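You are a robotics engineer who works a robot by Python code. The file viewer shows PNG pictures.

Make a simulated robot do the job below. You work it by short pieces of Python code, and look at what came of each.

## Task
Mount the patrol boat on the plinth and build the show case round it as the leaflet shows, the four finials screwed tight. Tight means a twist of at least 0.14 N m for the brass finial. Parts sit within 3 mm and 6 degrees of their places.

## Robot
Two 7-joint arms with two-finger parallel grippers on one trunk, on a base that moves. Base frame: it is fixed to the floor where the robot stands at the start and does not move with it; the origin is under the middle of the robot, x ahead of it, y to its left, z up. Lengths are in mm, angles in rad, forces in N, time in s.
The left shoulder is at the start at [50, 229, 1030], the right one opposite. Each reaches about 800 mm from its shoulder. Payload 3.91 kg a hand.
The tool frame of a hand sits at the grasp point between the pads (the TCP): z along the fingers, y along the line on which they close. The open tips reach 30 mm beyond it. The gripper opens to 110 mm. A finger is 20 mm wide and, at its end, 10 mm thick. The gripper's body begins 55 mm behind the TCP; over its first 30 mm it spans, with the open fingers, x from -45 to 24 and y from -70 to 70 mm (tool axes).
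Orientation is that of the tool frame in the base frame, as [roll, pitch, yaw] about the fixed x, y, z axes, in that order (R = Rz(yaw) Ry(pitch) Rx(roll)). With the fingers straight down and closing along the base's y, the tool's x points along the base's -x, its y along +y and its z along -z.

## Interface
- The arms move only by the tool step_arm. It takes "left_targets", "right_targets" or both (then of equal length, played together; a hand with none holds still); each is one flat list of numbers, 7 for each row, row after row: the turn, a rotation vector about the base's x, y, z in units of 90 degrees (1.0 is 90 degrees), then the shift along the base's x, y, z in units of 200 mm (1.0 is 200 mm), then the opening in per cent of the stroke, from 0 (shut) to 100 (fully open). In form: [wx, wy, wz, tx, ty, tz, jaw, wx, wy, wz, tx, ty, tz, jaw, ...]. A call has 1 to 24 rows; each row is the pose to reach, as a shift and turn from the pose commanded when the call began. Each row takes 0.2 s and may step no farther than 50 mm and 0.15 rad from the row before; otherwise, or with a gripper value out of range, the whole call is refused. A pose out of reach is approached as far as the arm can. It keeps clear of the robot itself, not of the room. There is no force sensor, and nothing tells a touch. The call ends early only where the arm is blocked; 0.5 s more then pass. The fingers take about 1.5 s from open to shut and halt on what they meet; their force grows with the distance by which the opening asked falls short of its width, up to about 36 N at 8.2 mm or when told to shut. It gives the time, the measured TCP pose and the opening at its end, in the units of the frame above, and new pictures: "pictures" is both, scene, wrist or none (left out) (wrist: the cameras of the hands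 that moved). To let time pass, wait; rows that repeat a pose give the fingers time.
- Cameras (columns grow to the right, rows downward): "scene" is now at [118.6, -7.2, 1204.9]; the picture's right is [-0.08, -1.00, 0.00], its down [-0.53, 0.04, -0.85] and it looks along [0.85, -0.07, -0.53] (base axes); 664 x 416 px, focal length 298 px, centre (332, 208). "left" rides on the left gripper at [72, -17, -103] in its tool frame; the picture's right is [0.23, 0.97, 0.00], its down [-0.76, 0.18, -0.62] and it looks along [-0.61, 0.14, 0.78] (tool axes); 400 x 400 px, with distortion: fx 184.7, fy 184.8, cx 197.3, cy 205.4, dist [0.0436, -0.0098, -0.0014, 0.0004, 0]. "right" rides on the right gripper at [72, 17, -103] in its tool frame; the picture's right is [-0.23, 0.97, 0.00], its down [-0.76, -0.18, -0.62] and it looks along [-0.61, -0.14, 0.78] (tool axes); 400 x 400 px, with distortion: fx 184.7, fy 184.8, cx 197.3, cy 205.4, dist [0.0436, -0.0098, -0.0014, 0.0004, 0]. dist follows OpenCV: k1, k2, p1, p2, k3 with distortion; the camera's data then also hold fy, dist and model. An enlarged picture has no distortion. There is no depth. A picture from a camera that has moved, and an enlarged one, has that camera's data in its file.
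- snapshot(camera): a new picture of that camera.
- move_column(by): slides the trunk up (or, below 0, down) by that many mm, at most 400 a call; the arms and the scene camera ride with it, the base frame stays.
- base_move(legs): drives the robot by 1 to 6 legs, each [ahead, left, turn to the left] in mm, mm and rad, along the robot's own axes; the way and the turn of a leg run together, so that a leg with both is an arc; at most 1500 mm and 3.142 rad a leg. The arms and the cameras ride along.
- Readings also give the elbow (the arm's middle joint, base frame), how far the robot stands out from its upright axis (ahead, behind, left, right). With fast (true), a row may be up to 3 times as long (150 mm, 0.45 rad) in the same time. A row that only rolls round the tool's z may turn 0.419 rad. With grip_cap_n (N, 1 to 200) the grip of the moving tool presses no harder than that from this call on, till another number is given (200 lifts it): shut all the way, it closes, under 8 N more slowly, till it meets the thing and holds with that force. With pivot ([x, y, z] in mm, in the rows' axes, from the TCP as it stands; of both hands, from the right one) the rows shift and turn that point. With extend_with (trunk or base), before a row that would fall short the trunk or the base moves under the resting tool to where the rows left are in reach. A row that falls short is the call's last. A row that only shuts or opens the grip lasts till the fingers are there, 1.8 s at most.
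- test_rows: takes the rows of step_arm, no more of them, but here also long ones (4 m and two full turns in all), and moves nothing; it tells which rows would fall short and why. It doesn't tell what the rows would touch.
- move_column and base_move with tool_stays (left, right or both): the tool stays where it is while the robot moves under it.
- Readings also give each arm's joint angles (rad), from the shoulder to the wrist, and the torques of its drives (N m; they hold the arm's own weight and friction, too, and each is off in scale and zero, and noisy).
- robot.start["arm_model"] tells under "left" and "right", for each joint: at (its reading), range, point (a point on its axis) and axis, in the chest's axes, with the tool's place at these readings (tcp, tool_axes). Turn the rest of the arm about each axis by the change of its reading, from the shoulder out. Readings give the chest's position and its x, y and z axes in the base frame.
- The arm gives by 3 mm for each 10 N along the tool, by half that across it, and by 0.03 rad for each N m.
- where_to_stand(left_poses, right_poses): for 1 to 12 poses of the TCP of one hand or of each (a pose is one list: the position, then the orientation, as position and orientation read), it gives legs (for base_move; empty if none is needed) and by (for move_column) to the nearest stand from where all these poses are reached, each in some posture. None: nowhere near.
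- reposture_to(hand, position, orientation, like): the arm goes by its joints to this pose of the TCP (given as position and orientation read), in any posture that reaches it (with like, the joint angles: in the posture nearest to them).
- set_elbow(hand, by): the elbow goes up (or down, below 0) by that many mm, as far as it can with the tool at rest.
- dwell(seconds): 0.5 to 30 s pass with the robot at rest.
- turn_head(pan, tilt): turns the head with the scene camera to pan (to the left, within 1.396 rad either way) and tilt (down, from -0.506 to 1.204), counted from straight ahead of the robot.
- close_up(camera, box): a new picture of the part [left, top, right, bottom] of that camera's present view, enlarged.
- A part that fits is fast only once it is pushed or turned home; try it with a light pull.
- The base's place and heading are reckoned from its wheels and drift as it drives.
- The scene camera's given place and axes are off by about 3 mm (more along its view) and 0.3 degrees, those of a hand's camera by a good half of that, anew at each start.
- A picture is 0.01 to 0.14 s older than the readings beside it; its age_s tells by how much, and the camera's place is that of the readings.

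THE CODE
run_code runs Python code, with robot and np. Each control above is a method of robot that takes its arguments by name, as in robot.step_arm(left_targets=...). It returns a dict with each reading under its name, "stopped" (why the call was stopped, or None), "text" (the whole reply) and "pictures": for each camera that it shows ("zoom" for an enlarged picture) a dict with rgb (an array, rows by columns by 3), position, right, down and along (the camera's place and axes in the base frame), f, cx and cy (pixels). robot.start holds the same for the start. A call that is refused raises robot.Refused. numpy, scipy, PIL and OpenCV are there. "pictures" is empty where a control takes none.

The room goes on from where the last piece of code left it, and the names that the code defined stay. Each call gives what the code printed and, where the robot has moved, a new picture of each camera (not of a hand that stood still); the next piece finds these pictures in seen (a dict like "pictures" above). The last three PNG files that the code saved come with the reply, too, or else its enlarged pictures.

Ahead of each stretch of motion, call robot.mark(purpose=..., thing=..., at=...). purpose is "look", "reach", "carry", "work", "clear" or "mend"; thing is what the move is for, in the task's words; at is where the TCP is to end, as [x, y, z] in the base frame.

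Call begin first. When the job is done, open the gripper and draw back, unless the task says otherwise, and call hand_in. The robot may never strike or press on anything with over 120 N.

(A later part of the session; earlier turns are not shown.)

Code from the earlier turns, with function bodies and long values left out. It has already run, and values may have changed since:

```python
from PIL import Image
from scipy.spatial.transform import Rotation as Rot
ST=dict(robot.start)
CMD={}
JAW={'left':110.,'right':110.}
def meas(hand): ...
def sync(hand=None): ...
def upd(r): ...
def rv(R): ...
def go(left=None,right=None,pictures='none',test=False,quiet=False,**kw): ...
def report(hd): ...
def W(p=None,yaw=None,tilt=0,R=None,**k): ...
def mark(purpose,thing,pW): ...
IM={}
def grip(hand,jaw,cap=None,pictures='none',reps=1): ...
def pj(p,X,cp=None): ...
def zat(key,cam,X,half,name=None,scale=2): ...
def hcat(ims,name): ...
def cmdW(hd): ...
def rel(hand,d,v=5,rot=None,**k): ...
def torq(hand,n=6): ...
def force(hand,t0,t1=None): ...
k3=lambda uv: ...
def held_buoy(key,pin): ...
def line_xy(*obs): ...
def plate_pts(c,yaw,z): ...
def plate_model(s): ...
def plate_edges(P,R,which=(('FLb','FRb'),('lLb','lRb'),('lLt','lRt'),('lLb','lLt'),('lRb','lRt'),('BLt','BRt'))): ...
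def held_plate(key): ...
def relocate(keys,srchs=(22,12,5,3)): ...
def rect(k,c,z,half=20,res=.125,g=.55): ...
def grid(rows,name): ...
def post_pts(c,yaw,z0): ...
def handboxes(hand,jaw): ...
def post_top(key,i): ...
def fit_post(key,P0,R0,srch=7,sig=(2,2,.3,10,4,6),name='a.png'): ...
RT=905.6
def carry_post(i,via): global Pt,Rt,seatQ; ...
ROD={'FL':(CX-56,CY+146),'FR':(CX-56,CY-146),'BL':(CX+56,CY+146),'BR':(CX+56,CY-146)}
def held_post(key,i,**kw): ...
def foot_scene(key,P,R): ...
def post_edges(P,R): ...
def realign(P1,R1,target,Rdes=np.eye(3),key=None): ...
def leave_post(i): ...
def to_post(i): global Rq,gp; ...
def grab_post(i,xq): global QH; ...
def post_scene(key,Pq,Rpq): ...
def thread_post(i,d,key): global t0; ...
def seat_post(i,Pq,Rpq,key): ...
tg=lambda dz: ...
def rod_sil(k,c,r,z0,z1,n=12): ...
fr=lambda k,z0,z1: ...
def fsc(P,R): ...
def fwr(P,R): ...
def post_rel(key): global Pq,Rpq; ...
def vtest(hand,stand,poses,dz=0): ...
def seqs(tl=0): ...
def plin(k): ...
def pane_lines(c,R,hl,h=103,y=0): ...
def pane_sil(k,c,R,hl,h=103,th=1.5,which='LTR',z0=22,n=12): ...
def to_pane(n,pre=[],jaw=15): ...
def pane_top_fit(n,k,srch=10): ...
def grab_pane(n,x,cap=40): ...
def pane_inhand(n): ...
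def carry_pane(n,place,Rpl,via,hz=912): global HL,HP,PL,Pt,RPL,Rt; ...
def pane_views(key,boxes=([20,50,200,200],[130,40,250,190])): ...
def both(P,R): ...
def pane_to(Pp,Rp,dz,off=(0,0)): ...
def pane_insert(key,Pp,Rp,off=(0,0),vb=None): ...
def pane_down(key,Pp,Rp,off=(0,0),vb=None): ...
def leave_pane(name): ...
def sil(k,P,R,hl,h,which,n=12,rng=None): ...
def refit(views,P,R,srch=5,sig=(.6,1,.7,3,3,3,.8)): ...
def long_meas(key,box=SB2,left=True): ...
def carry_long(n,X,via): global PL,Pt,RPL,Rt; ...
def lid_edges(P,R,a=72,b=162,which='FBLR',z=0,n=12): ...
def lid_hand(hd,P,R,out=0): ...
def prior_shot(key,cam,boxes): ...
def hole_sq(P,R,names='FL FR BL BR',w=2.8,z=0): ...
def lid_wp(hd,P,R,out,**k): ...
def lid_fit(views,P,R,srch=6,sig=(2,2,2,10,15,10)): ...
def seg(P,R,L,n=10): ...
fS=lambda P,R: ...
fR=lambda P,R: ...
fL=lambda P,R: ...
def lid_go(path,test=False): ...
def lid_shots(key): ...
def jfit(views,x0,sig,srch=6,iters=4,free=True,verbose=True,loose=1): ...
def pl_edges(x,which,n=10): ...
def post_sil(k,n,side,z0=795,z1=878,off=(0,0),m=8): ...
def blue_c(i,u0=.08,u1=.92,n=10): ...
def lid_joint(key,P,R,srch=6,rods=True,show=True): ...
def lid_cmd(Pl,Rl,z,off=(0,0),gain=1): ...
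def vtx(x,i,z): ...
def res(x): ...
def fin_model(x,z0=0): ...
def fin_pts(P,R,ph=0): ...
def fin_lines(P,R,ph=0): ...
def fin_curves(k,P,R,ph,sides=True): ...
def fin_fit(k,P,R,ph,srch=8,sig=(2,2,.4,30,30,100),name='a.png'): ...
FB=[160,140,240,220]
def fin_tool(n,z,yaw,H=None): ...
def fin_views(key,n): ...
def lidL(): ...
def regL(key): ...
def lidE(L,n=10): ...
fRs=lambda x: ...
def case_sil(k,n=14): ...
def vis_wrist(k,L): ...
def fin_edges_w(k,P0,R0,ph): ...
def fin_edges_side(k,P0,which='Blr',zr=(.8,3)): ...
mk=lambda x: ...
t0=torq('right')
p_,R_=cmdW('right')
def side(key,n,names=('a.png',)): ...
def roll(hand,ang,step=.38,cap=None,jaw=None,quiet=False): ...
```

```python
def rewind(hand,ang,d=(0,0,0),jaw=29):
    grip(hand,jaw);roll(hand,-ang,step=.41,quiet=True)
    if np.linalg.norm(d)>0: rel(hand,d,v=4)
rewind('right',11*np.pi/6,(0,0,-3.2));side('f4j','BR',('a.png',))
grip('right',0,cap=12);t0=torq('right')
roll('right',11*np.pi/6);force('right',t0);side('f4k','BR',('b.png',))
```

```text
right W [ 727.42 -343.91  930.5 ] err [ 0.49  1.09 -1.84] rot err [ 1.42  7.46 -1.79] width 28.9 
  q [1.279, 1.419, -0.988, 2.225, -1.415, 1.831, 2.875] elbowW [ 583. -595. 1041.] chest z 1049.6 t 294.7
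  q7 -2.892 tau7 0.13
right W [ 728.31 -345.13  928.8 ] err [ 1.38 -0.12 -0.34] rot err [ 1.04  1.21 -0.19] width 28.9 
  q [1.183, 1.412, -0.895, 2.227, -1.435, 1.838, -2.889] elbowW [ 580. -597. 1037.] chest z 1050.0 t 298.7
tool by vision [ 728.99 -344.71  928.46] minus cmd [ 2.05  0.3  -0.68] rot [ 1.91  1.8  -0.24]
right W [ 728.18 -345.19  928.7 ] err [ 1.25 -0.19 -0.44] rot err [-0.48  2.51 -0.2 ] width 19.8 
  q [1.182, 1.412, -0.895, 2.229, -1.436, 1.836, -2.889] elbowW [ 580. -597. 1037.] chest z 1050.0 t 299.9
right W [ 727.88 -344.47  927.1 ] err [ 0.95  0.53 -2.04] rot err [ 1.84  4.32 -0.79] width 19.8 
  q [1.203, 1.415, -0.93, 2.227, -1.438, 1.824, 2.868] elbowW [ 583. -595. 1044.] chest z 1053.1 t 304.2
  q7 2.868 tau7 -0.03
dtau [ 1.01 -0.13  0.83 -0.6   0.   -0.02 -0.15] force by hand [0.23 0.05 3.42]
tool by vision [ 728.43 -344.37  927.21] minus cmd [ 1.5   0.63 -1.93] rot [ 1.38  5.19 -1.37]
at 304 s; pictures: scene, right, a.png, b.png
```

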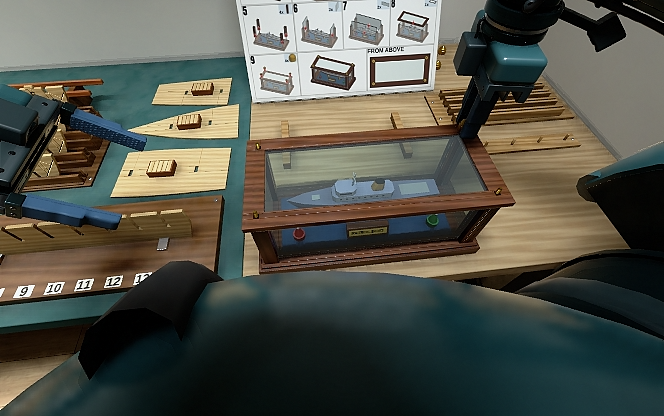

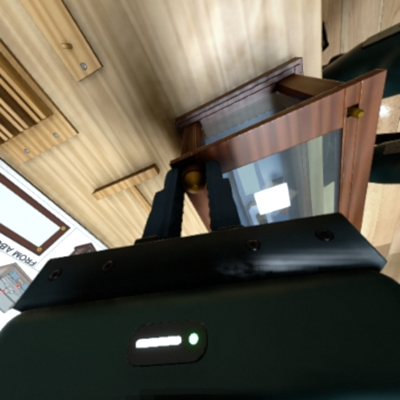

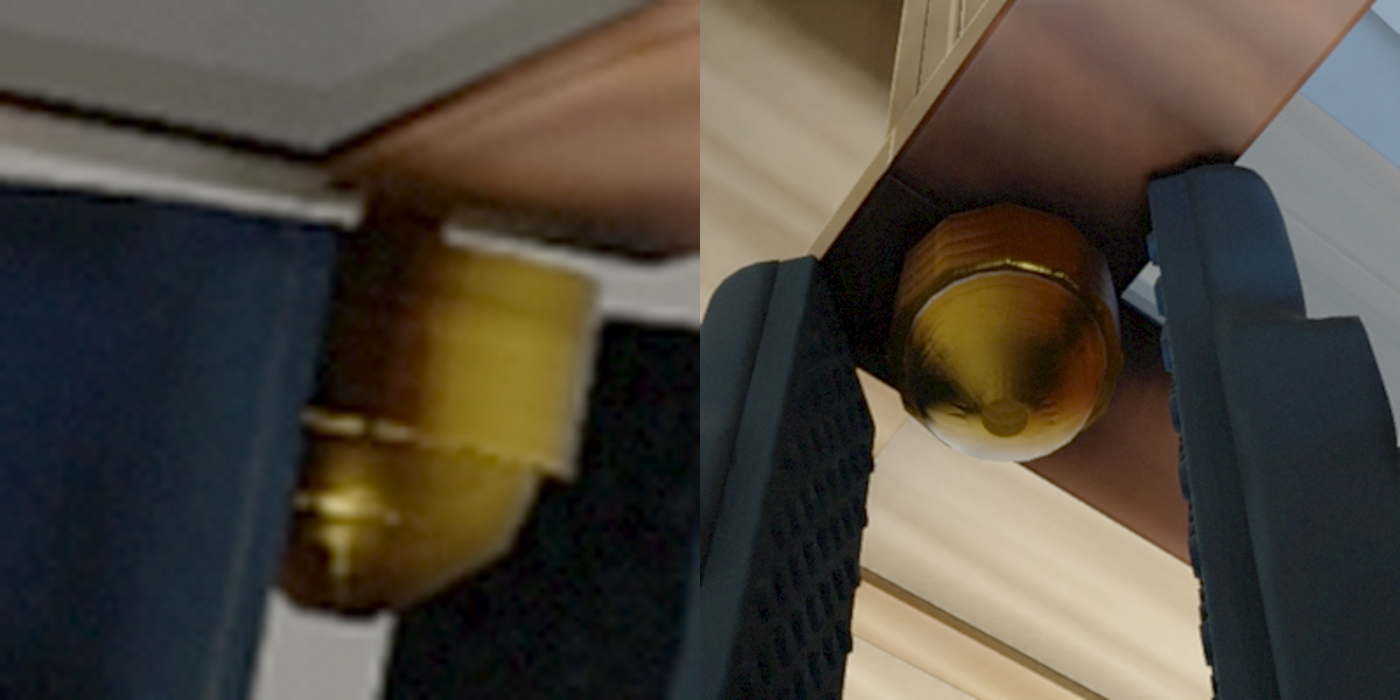

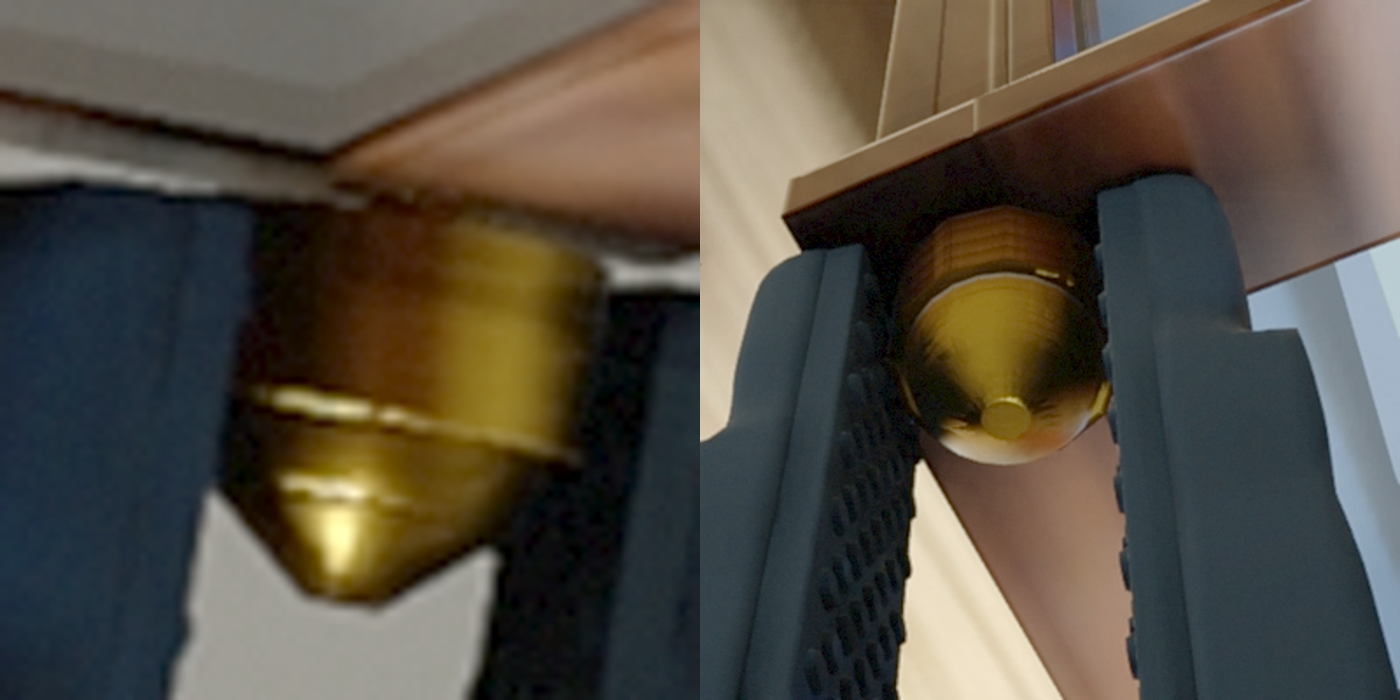

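```python
rewind('right',11*np.pi/6);grip('right',0,cap=12)
def twist_state(hand):
    p,R=meas(hand);e=-(CMD[hand][1].T@rv(R@CMD[hand][1].T))[2]*1000
    print('  lag mrad',round(e,1),'tau7',ST[hand+'_joint torques'][6],'width',ST[hand+'_width'],'q7',ST[hand+'_joint angles'][6]);return e,ST[hand+'_joint torques'][6]
twist_state('right');tot=0;LOG=[]
for a in(2.1,1.2,1.2,1.25):
    roll('right',a,quiet=True);tot+=a;e,tau=twist_state('right');k='f4m%d'%len(LOG);side(k,'BR',(k+'.png',));LOG.append(k)
    if e>5 or abs(tau)>.28: break
print(tot);grid([[Image.open(k+'.png').resize((900,450))] for k in LOG],'a.png')
```

```text
right W [ 727.72 -344.32  928.3 ] err [ 0.79  0.68 -0.84] rot err [ 1.84  4.32 -0.79] width 29.1 
  q [1.204, 1.415, -0.93, 2.225, -1.436, 1.827, 2.868] elbowW [ 583. -595. 1044.] chest z 1053.1 t 305.2
  q7 -2.89 tau7 0.18
right W [ 726.67 -345.36  928.7 ] err [-0.26 -0.35 -0.44] rot err [ 0.49 -0.96  2.81] width 20.2 
  q [1.014, 1.4, -0.74, 2.239, -1.468, 1.845, -2.892] elbowW [ 581. -595. 1036.] chest z 1057.3 t 309.6
  lag mrad 2.8 tau7 0.03 width 20.2 q7 -2.892
  q7 -0.782 tau7 0.14
  lag mrad -2.4 tau7 0.14 width 20.0 q7 -0.782
tool by vision [ 727.33 -343.94  927.59] minus cmd [ 0.4   1.06 -1.55] rot [ 0.93 -1.91 -3.74]
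  q7 0.415 tau7 0.11
  lag mrad -6.4 tau7 0.11 width 20.0 q7 0.415
tool by vision [ 727.62 -343.8   927.78] minus cmd [ 0.69  1.2  -1.36] rot [ 0.49 -4.56 -6.36]
  q7 1.613 tau7 0.14
  lag mrad -5.4 tau7 0.14 width 20.0 q7 1.613
tool by vision [ 727.42 -344.17  927.83] minus cmd [ 0.49  0.84 -1.32] rot [-1.46 -0.21 -5.74]
  q7 2.864 tau7 0.13
  lag mrad -2.4 tau7 0.13 width 20.0 q7 2.864
tool by vision [ 727.68 -345.13  928.24] minus cmd [ 0.75 -0.12 -0.9 ] rot [ 0.91  0.06 -4.31]
5.75
at 315 s; pictures: scene, f4m2.png, f4m3.png, a.png
```

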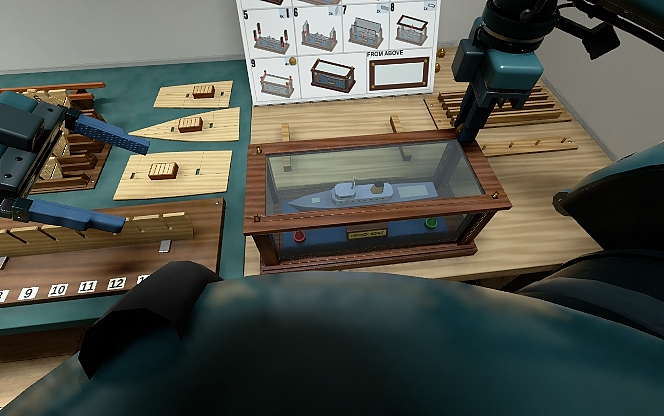

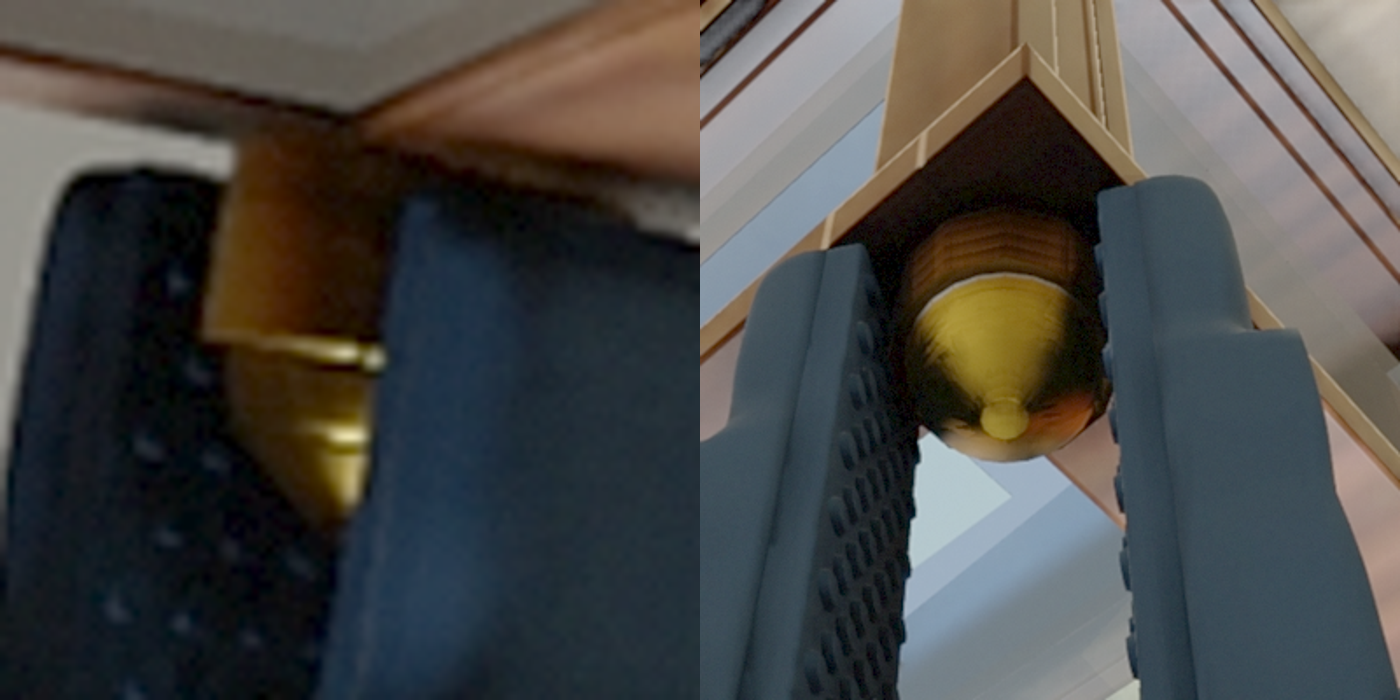

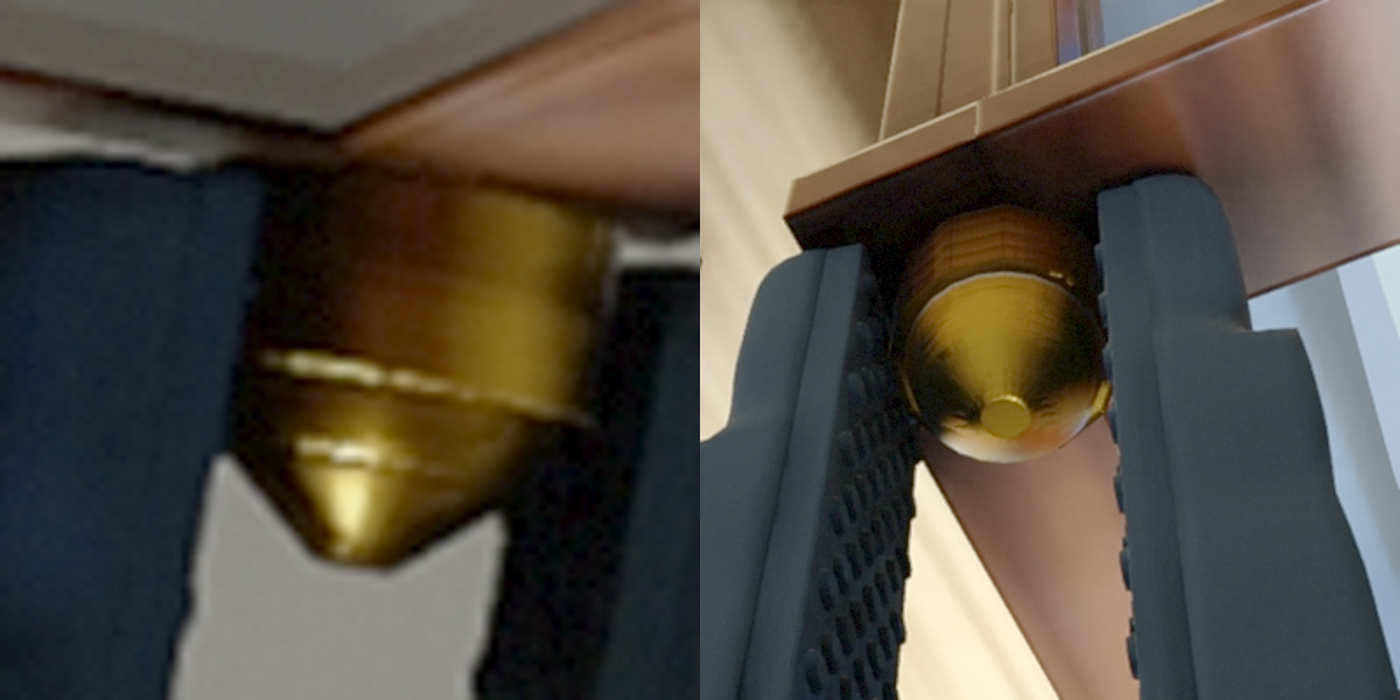

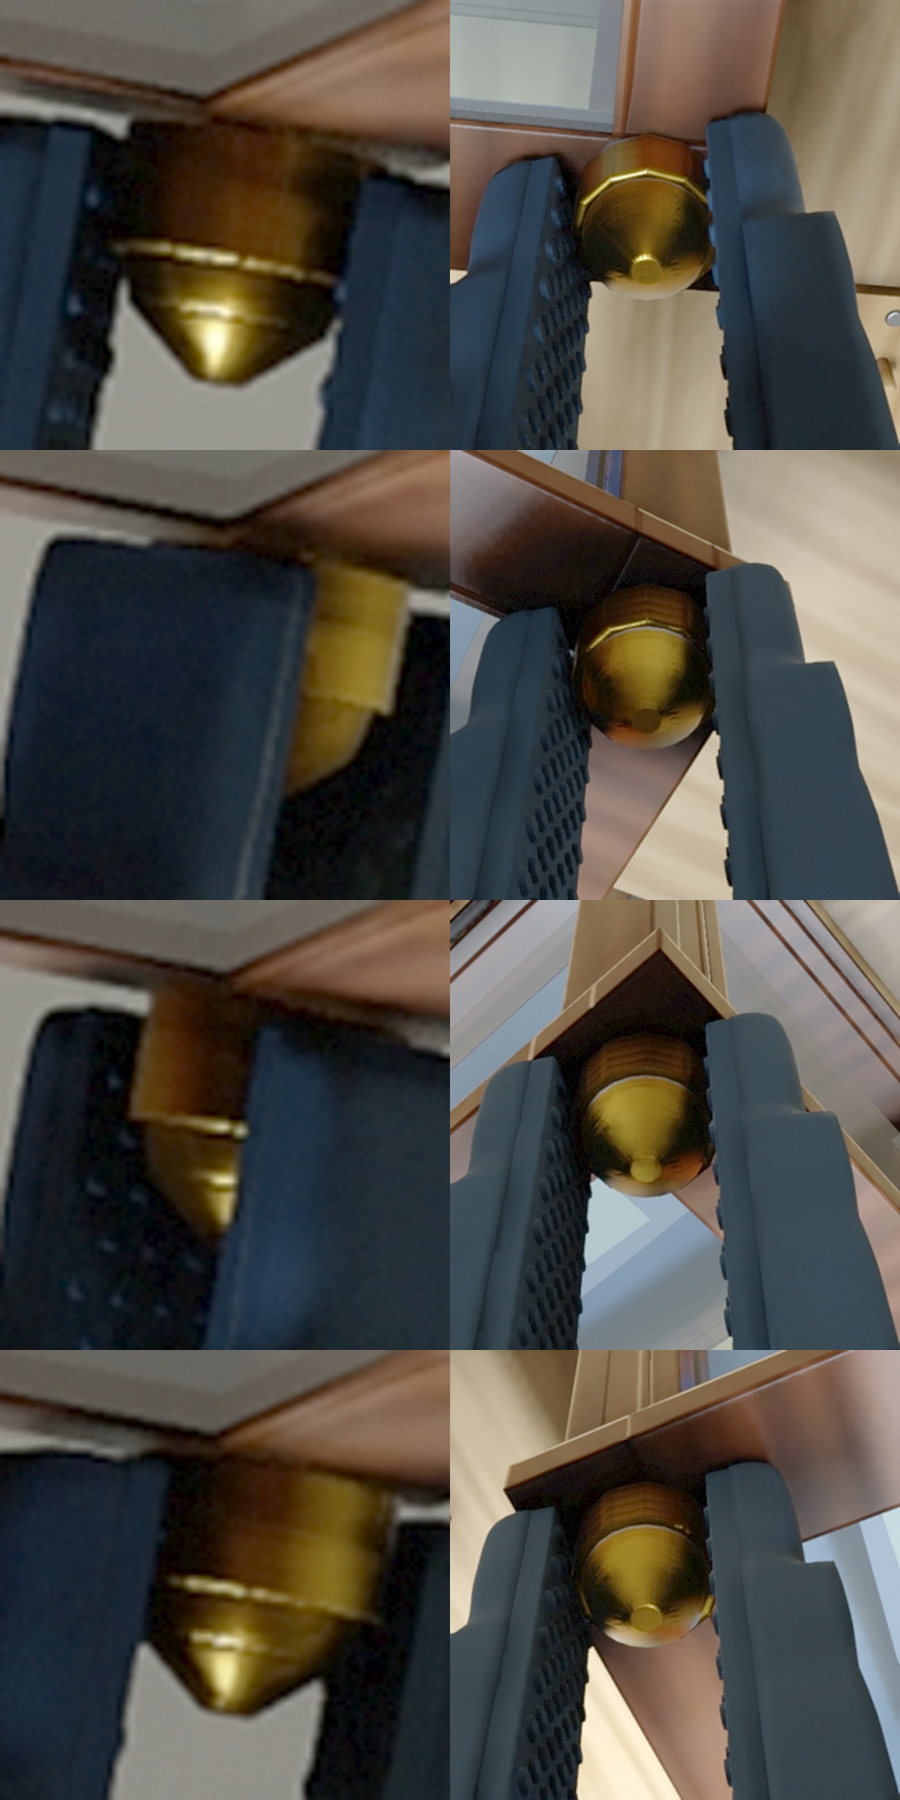

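```python
rewind('right',11*np.pi/6);grip('right',0,cap=12)
twist_state('right');tot=0;LOG=[]
for a in(2.1,1.8,1.85):
    roll('right',a,quiet=True);tot+=a;e,tau=twist_state('right');k='f4n%d'%len(LOG);side(k,'BR',('_%d.png'%len(LOG),));LOG.append(k)
    if e>6 or abs(tau)>.26: break
print(tot);grid([[Image.open('_%d.png'%i).resize((1100,550))] for i in range(len(LOG))],'a.png')
```

```text
right W [ 728.17 -343.2   928.4 ] err [ 1.23  1.8  -0.74] rot err [ 1.87 -0.93  3.62] width 29.1 
  q [1.005, 1.395, -0.74, 2.238, -1.475, 1.841, 2.859] elbowW [ 582. -595. 1037.] chest z 1060.0 t 316.0
  q7 -2.904 tau7 0.07
right W [ 727.23 -344.9   928.7 ] err [ 0.3   0.1  -0.44] rot err [5.13 2.99 5.22] width 20.0 
  q [0.981, 1.393, -0.71, 2.232, -1.471, 1.847, -2.906] elbowW [ 581. -593. 1036.] chest z 1058.6 t 320.5
  lag mrad 5.2 tau7 0.09 width 20.0 q7 -2.906
  q7 -0.796 tau7 0.15
  lag mrad -2.0 tau7 0.15 width 20.1 q7 -0.796
tool by vision [ 726.53 -344.2   928.54] minus cmd [-0.4   0.81 -0.6 ] rot [ 1.61 -6.73 -1.47]
  q7 1.009 tau7 0.06
  lag mrad -5.0 tau7 0.06 width 20.1 q7 1.009
tool by vision [ 727.83 -343.81  928.  ] minus cmd [ 0.9   1.19 -1.14] rot [-6.55 -1.48 -4.5 ]
  q7 2.847 tau7 0.09
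  lag mrad 0.0 tau7 0.09 width 20.1 q7 2.847
tool by vision [ 728.79 -344.69  927.48] minus cmd [ 1.85  0.31 -1.67] rot [2.82 5.54 0.11]
5.75
at 325 s; pictures: scene, _1.png, _2.png, a.png
```

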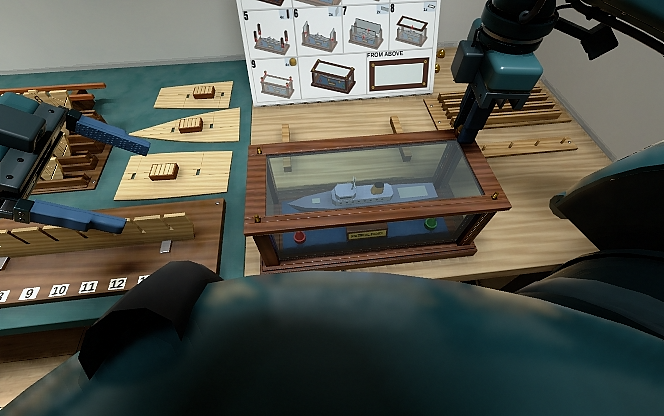

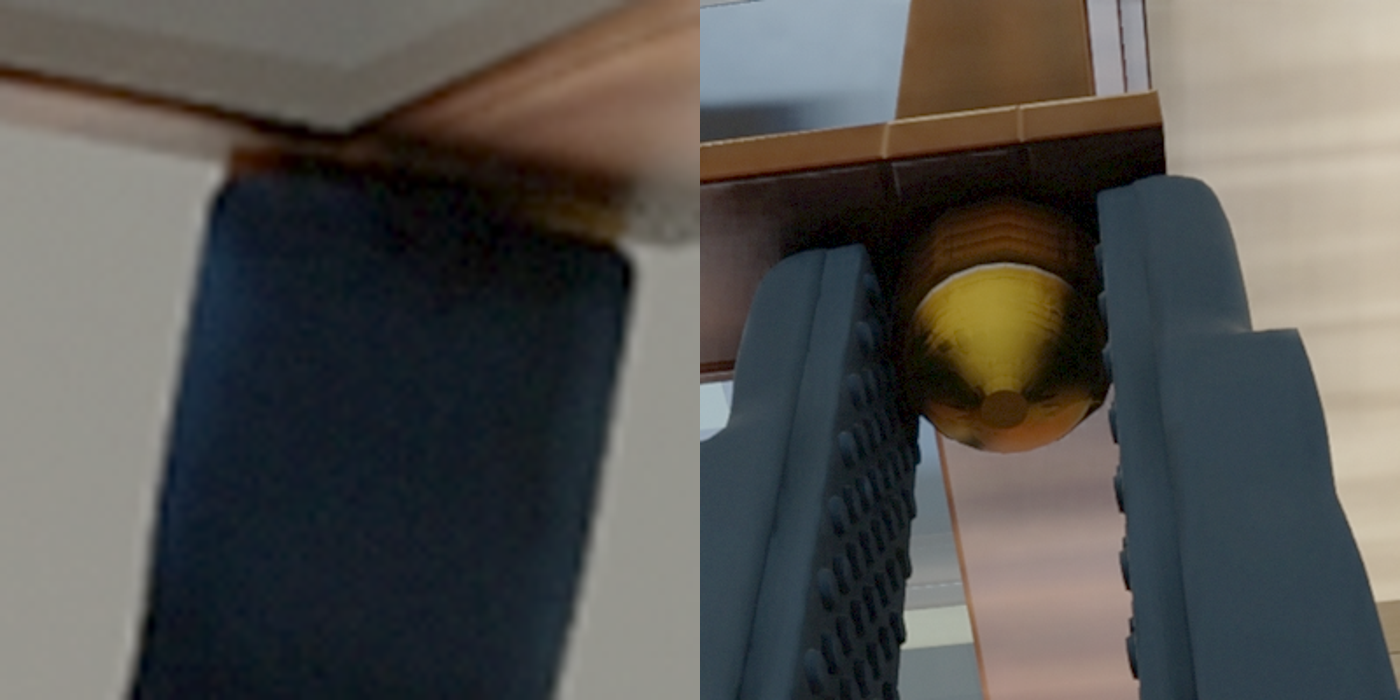

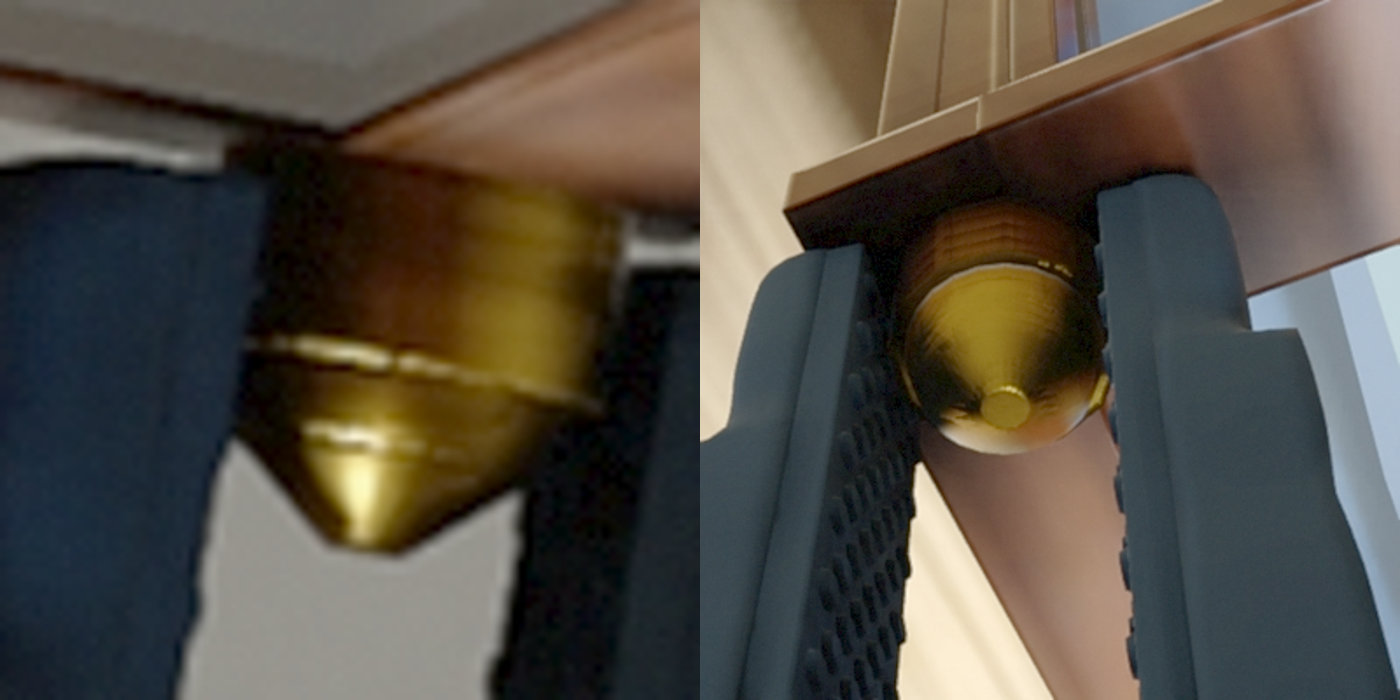

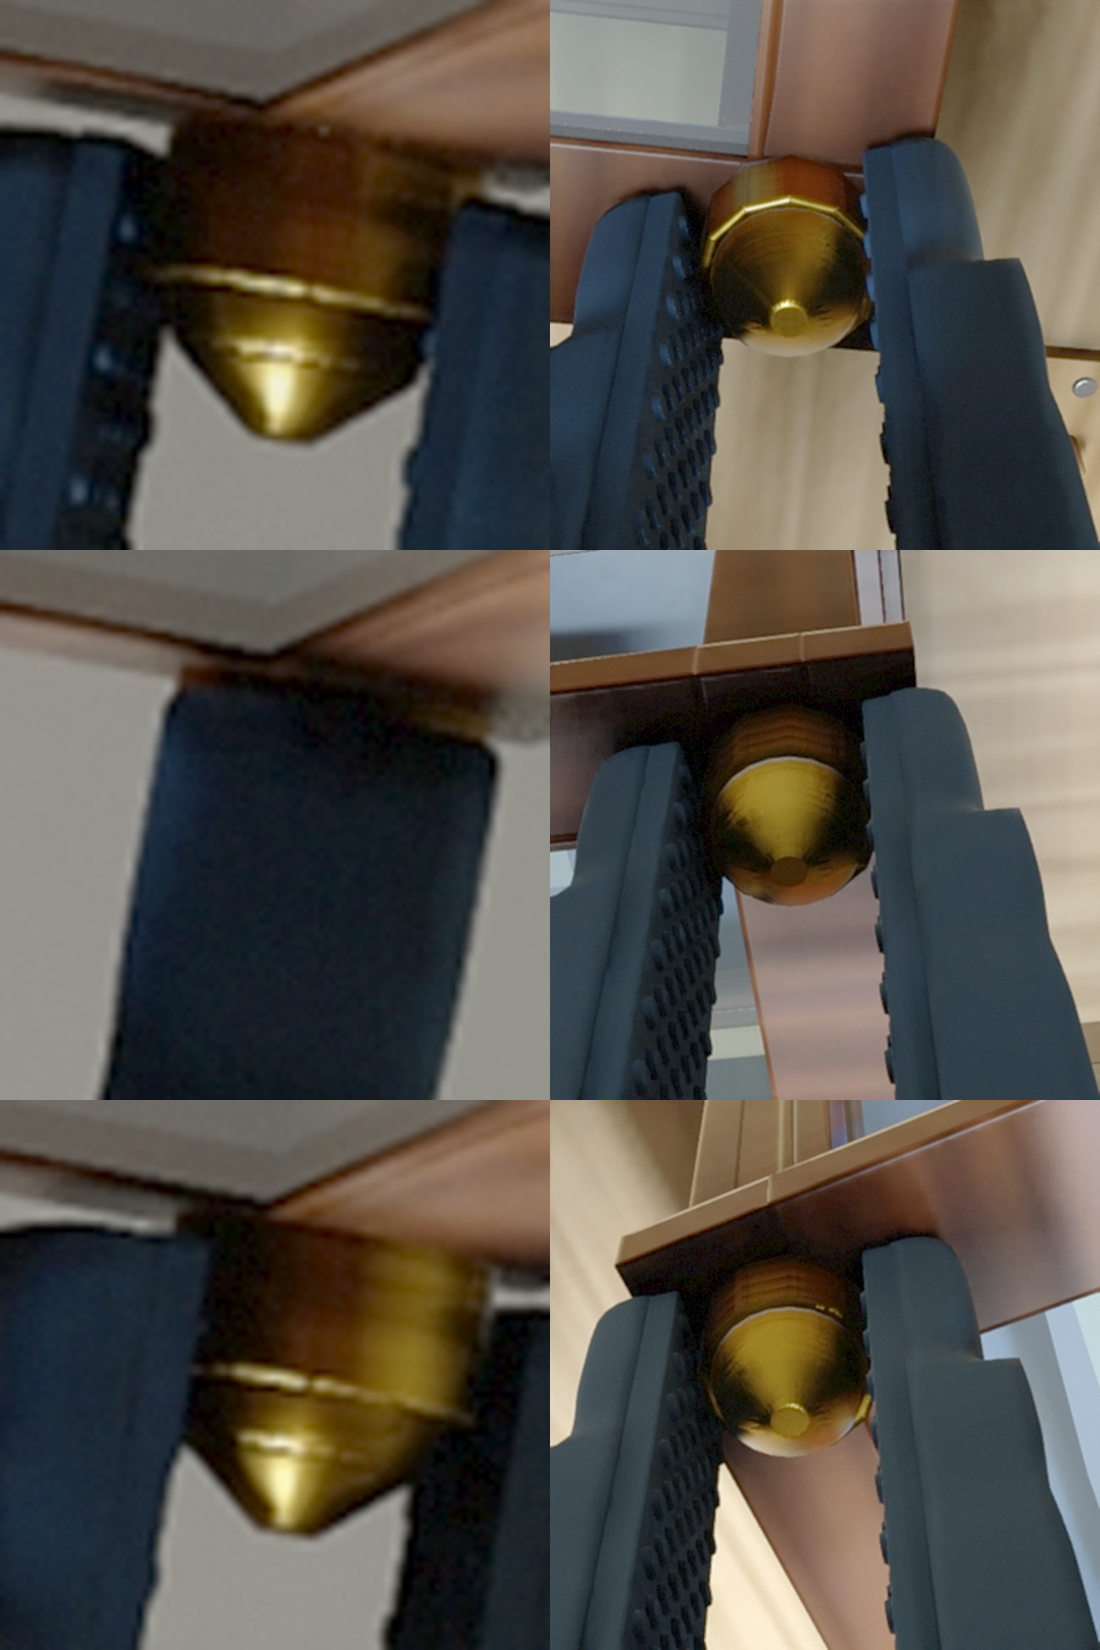

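```python
rewind('right',11*np.pi/6);grip('right',0,cap=12)
twist_state('right');tot=0;LOG=[]
for a in(1.05,1.05,.9,.9,.9,.9):
    roll('right',a,quiet=True);tot+=a;e,tau=twist_state('right');k='f4o%d'%len(LOG);side(k,'BR',('_%d.png'%len(LOG),));LOG.append(k)
    if e>6 or abs(tau)>.22 or ST['right_width']>20.35: break
print(tot);grid([[Image.open('_%d.png'%i).resize((900,450))] for i in range(len(LOG))][-4:],'a.png')
```

```text
right W [ 728.13 -345.38  927.1 ] err [ 1.19 -0.38 -2.04] rot err [ 2.58  3.21 -0.96] width 28.8 
  q [0.969, 1.393, -0.71, 2.234, -1.478, 1.841, 2.848] elbowW [ 582. -595. 1038.] chest z 1061.8 t 325.8
  q7 -2.916 tau7 0.05
right W [ 728.18 -345.19  927.5 ] err [ 1.25 -0.19 -1.64] rot err [ 6.14 -0.42  1.64] width 20.1 
  q [0.942, 1.388, -0.677, 2.238, -1.484, 1.848, -2.911] elbowW [ 583. -593. 1033.] chest z 1061.5 t 330.2
  lag mrad 1.6 tau7 0.08 width 20.1 q7 -2.911
  q7 -1.857 tau7 0.2
  lag mrad -2.4 tau7 0.2 width 19.9 q7 -1.857
tool by vision [ 727.6  -345.61  927.93] minus cmd [ 0.67 -0.61 -1.21] rot [ 1.64 -2.64 -2.89]
  q7 -0.81 tau7 0.24
  lag mrad 1.4 tau7 0.24 width 20.2 q7 -0.81
tool by vision [ 726.85 -345.12  927.45] minus cmd [-0.08 -0.12 -1.69] rot [-3.05 -0.46  1.65]
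2.1
at 333 s; pictures: scene, right, _0.png, _1.png, a.png
```

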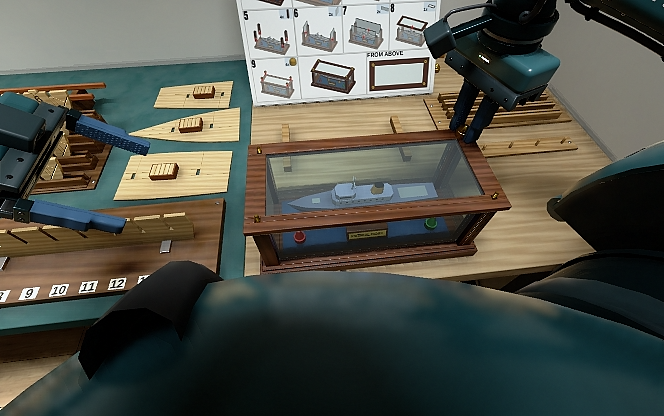

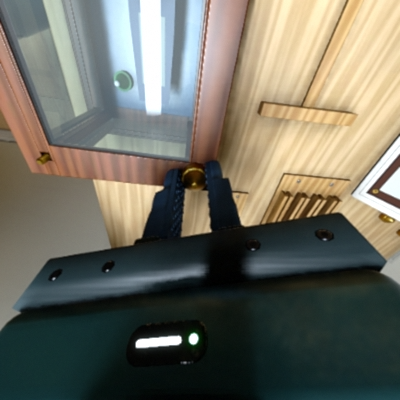

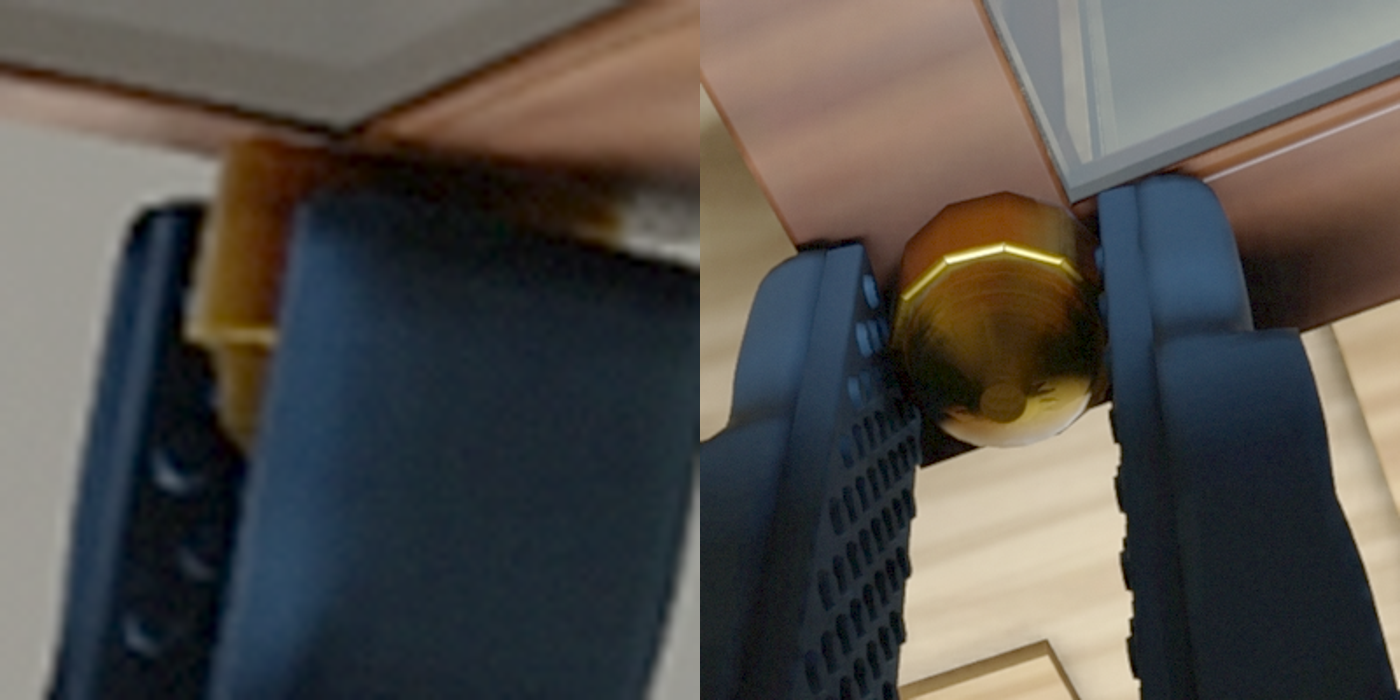

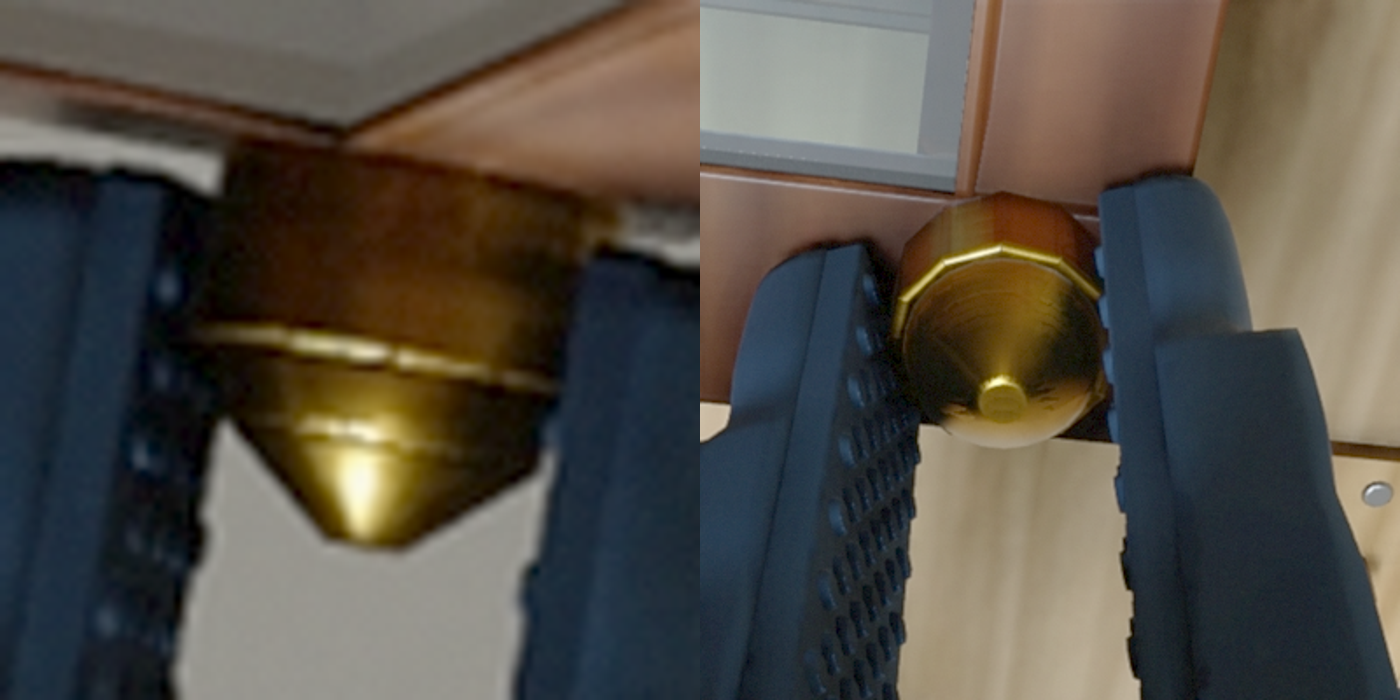

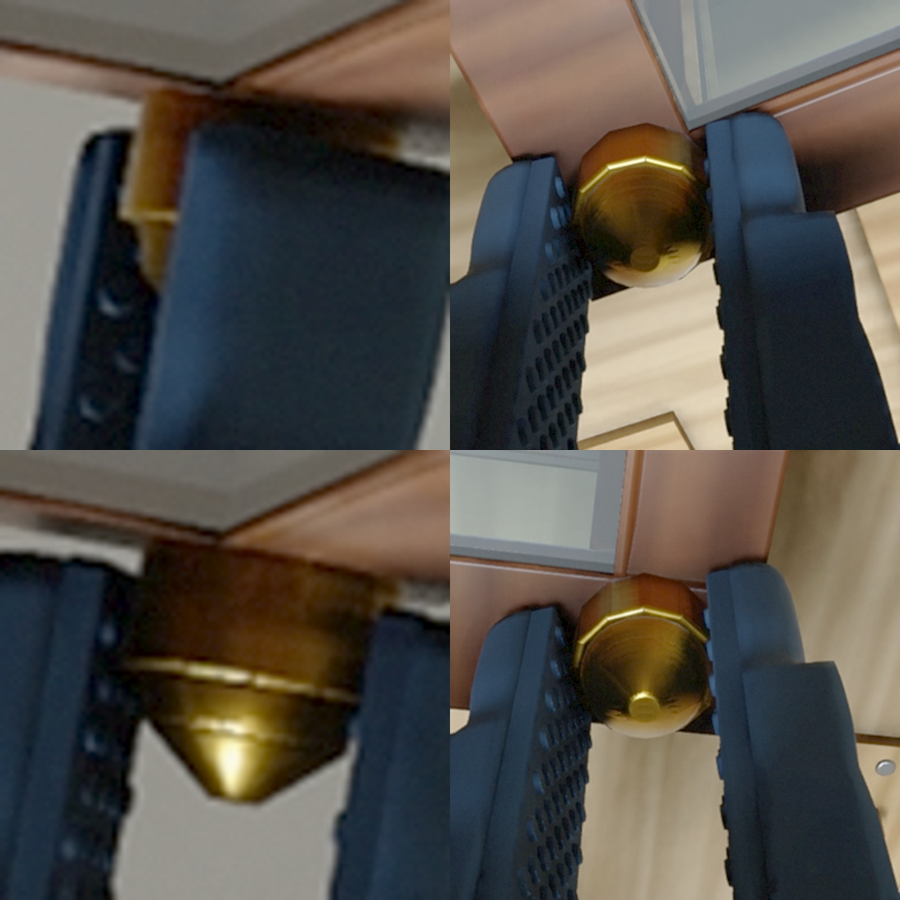

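```python
roll('right',.26,cap=18,quiet=True);twist_state('right');side('f4p','BR',('a.png',))
```

```text
q7 -0.552 tau7 0.2
  lag mrad 5.5 tau7 0.2 width 19.6 q7 -0.552
tool by vision [ 726.76 -345.07  927.42] minus cmd [-0.17 -0.07 -1.72] rot [-3.26 -1.72  5.2 ]
at 334 s; pictures: scene, right, a.png
```

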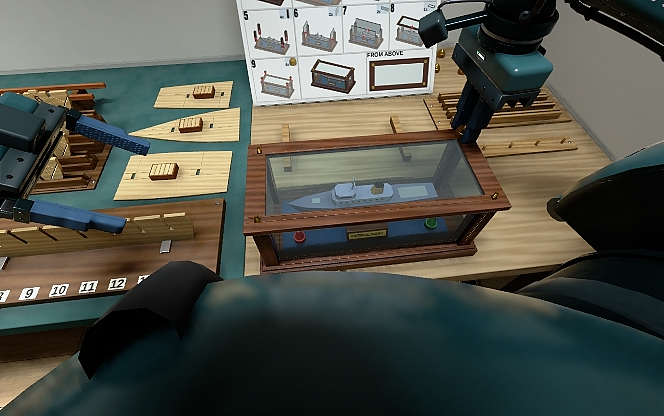

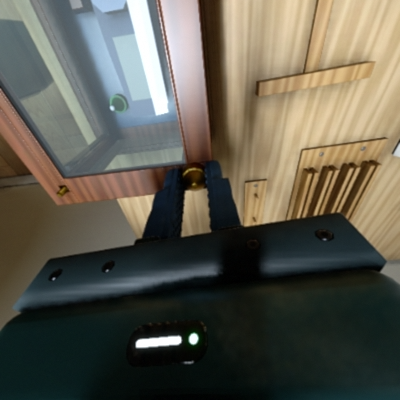

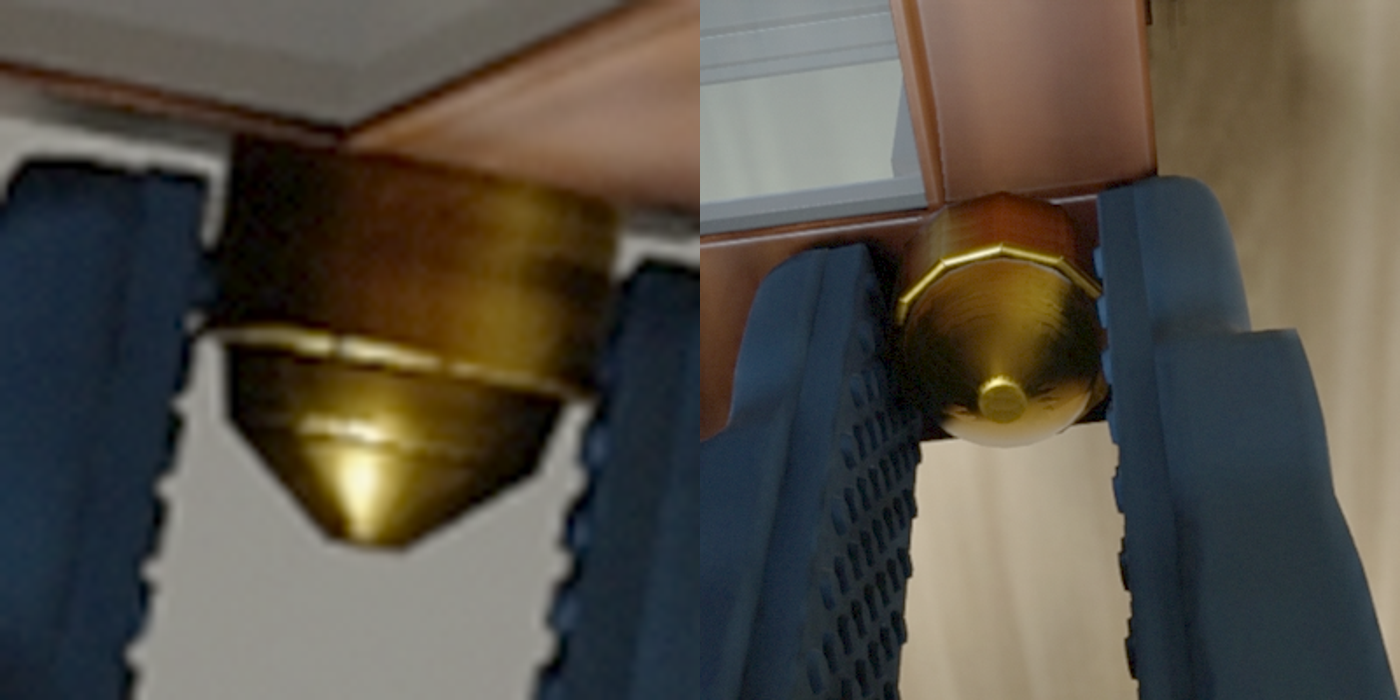

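```python
LOG=[]
for i in range(5):
    roll('right',.35,quiet=True);e,tau=twist_state('right');k='f4q%d'%i;side(k,'BR',('_%d.png'%i,));LOG.append(k)
    if tau>.33 or ST['right_width']>20.1 or e>11: break
grid([[Image.open('_%d.png'%i).resize((900,450))] for i in range(len(LOG))][-4:],'a.png')
```

```text
q7 -0.197 tau7 0.34
  lag mrad 1.4 tau7 0.34 width 19.6 q7 -0.197
tool by vision [ 727.18 -345.03  927.38] minus cmd [ 0.25 -0.02 -1.76] rot [-3.02  0.38  0.07]
at 334 s; pictures: scene, right, _0.png, a.png
```

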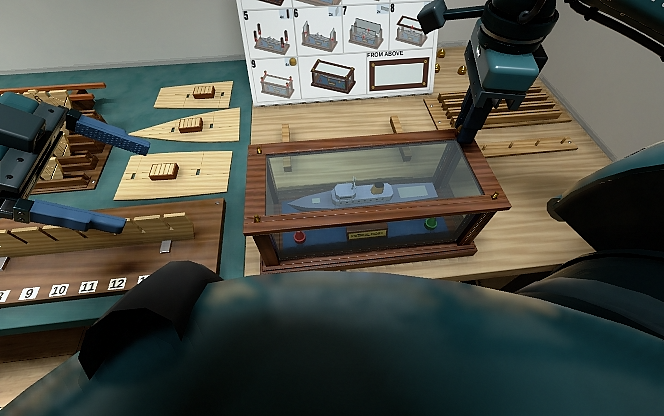

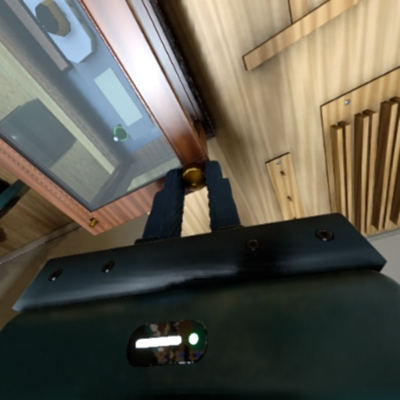

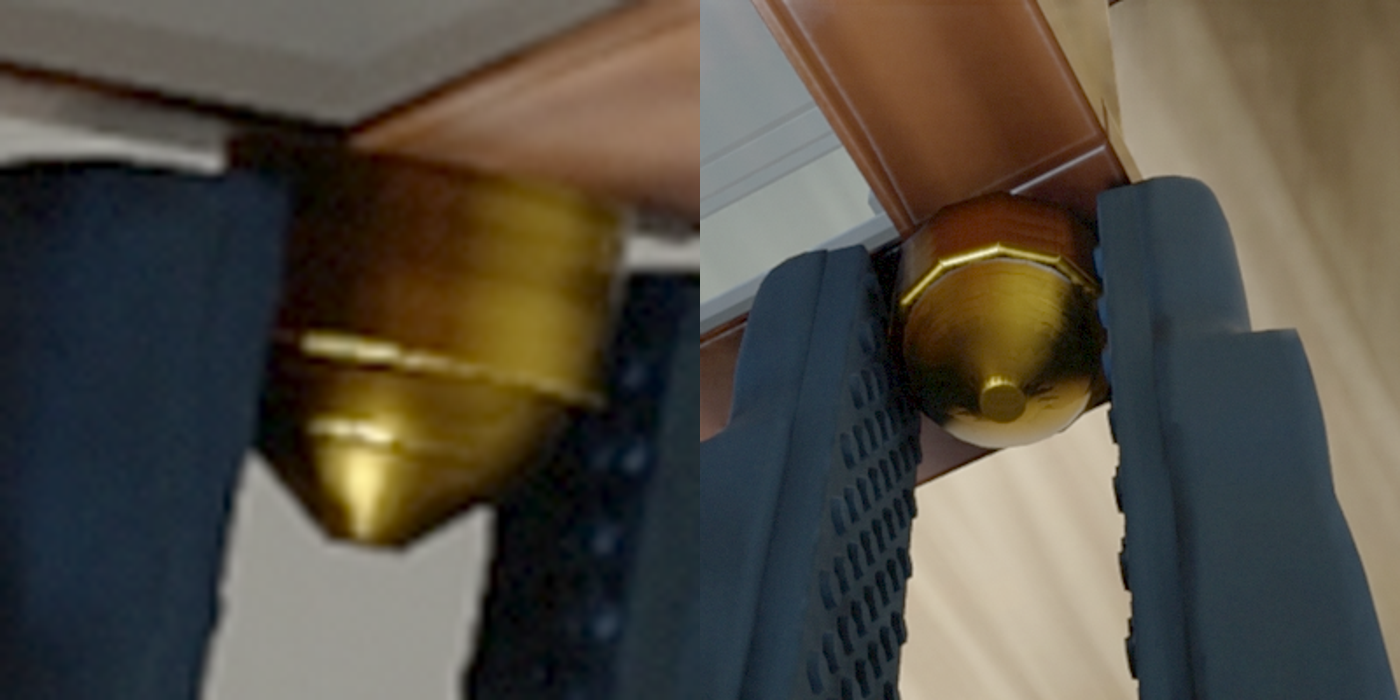

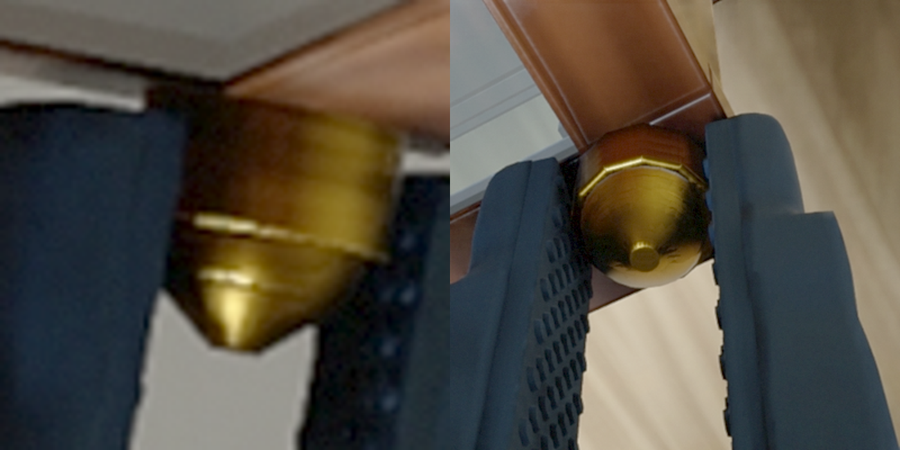

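```python
roll('right',.33,quiet=True);e,tau=twist_state('right');side('f4r','BR',('a.png',))
```

```text
q7 0.126 tau7 0.24
  lag mrad 7.4 tau7 0.24 width 19.8 q7 0.126
tool by vision [ 727.36 -344.94  927.78] minus cmd [ 0.43  0.06 -1.36] rot [-1.99  2.44  7.33]
at 335 s; pictures: scene, right, a.png
```

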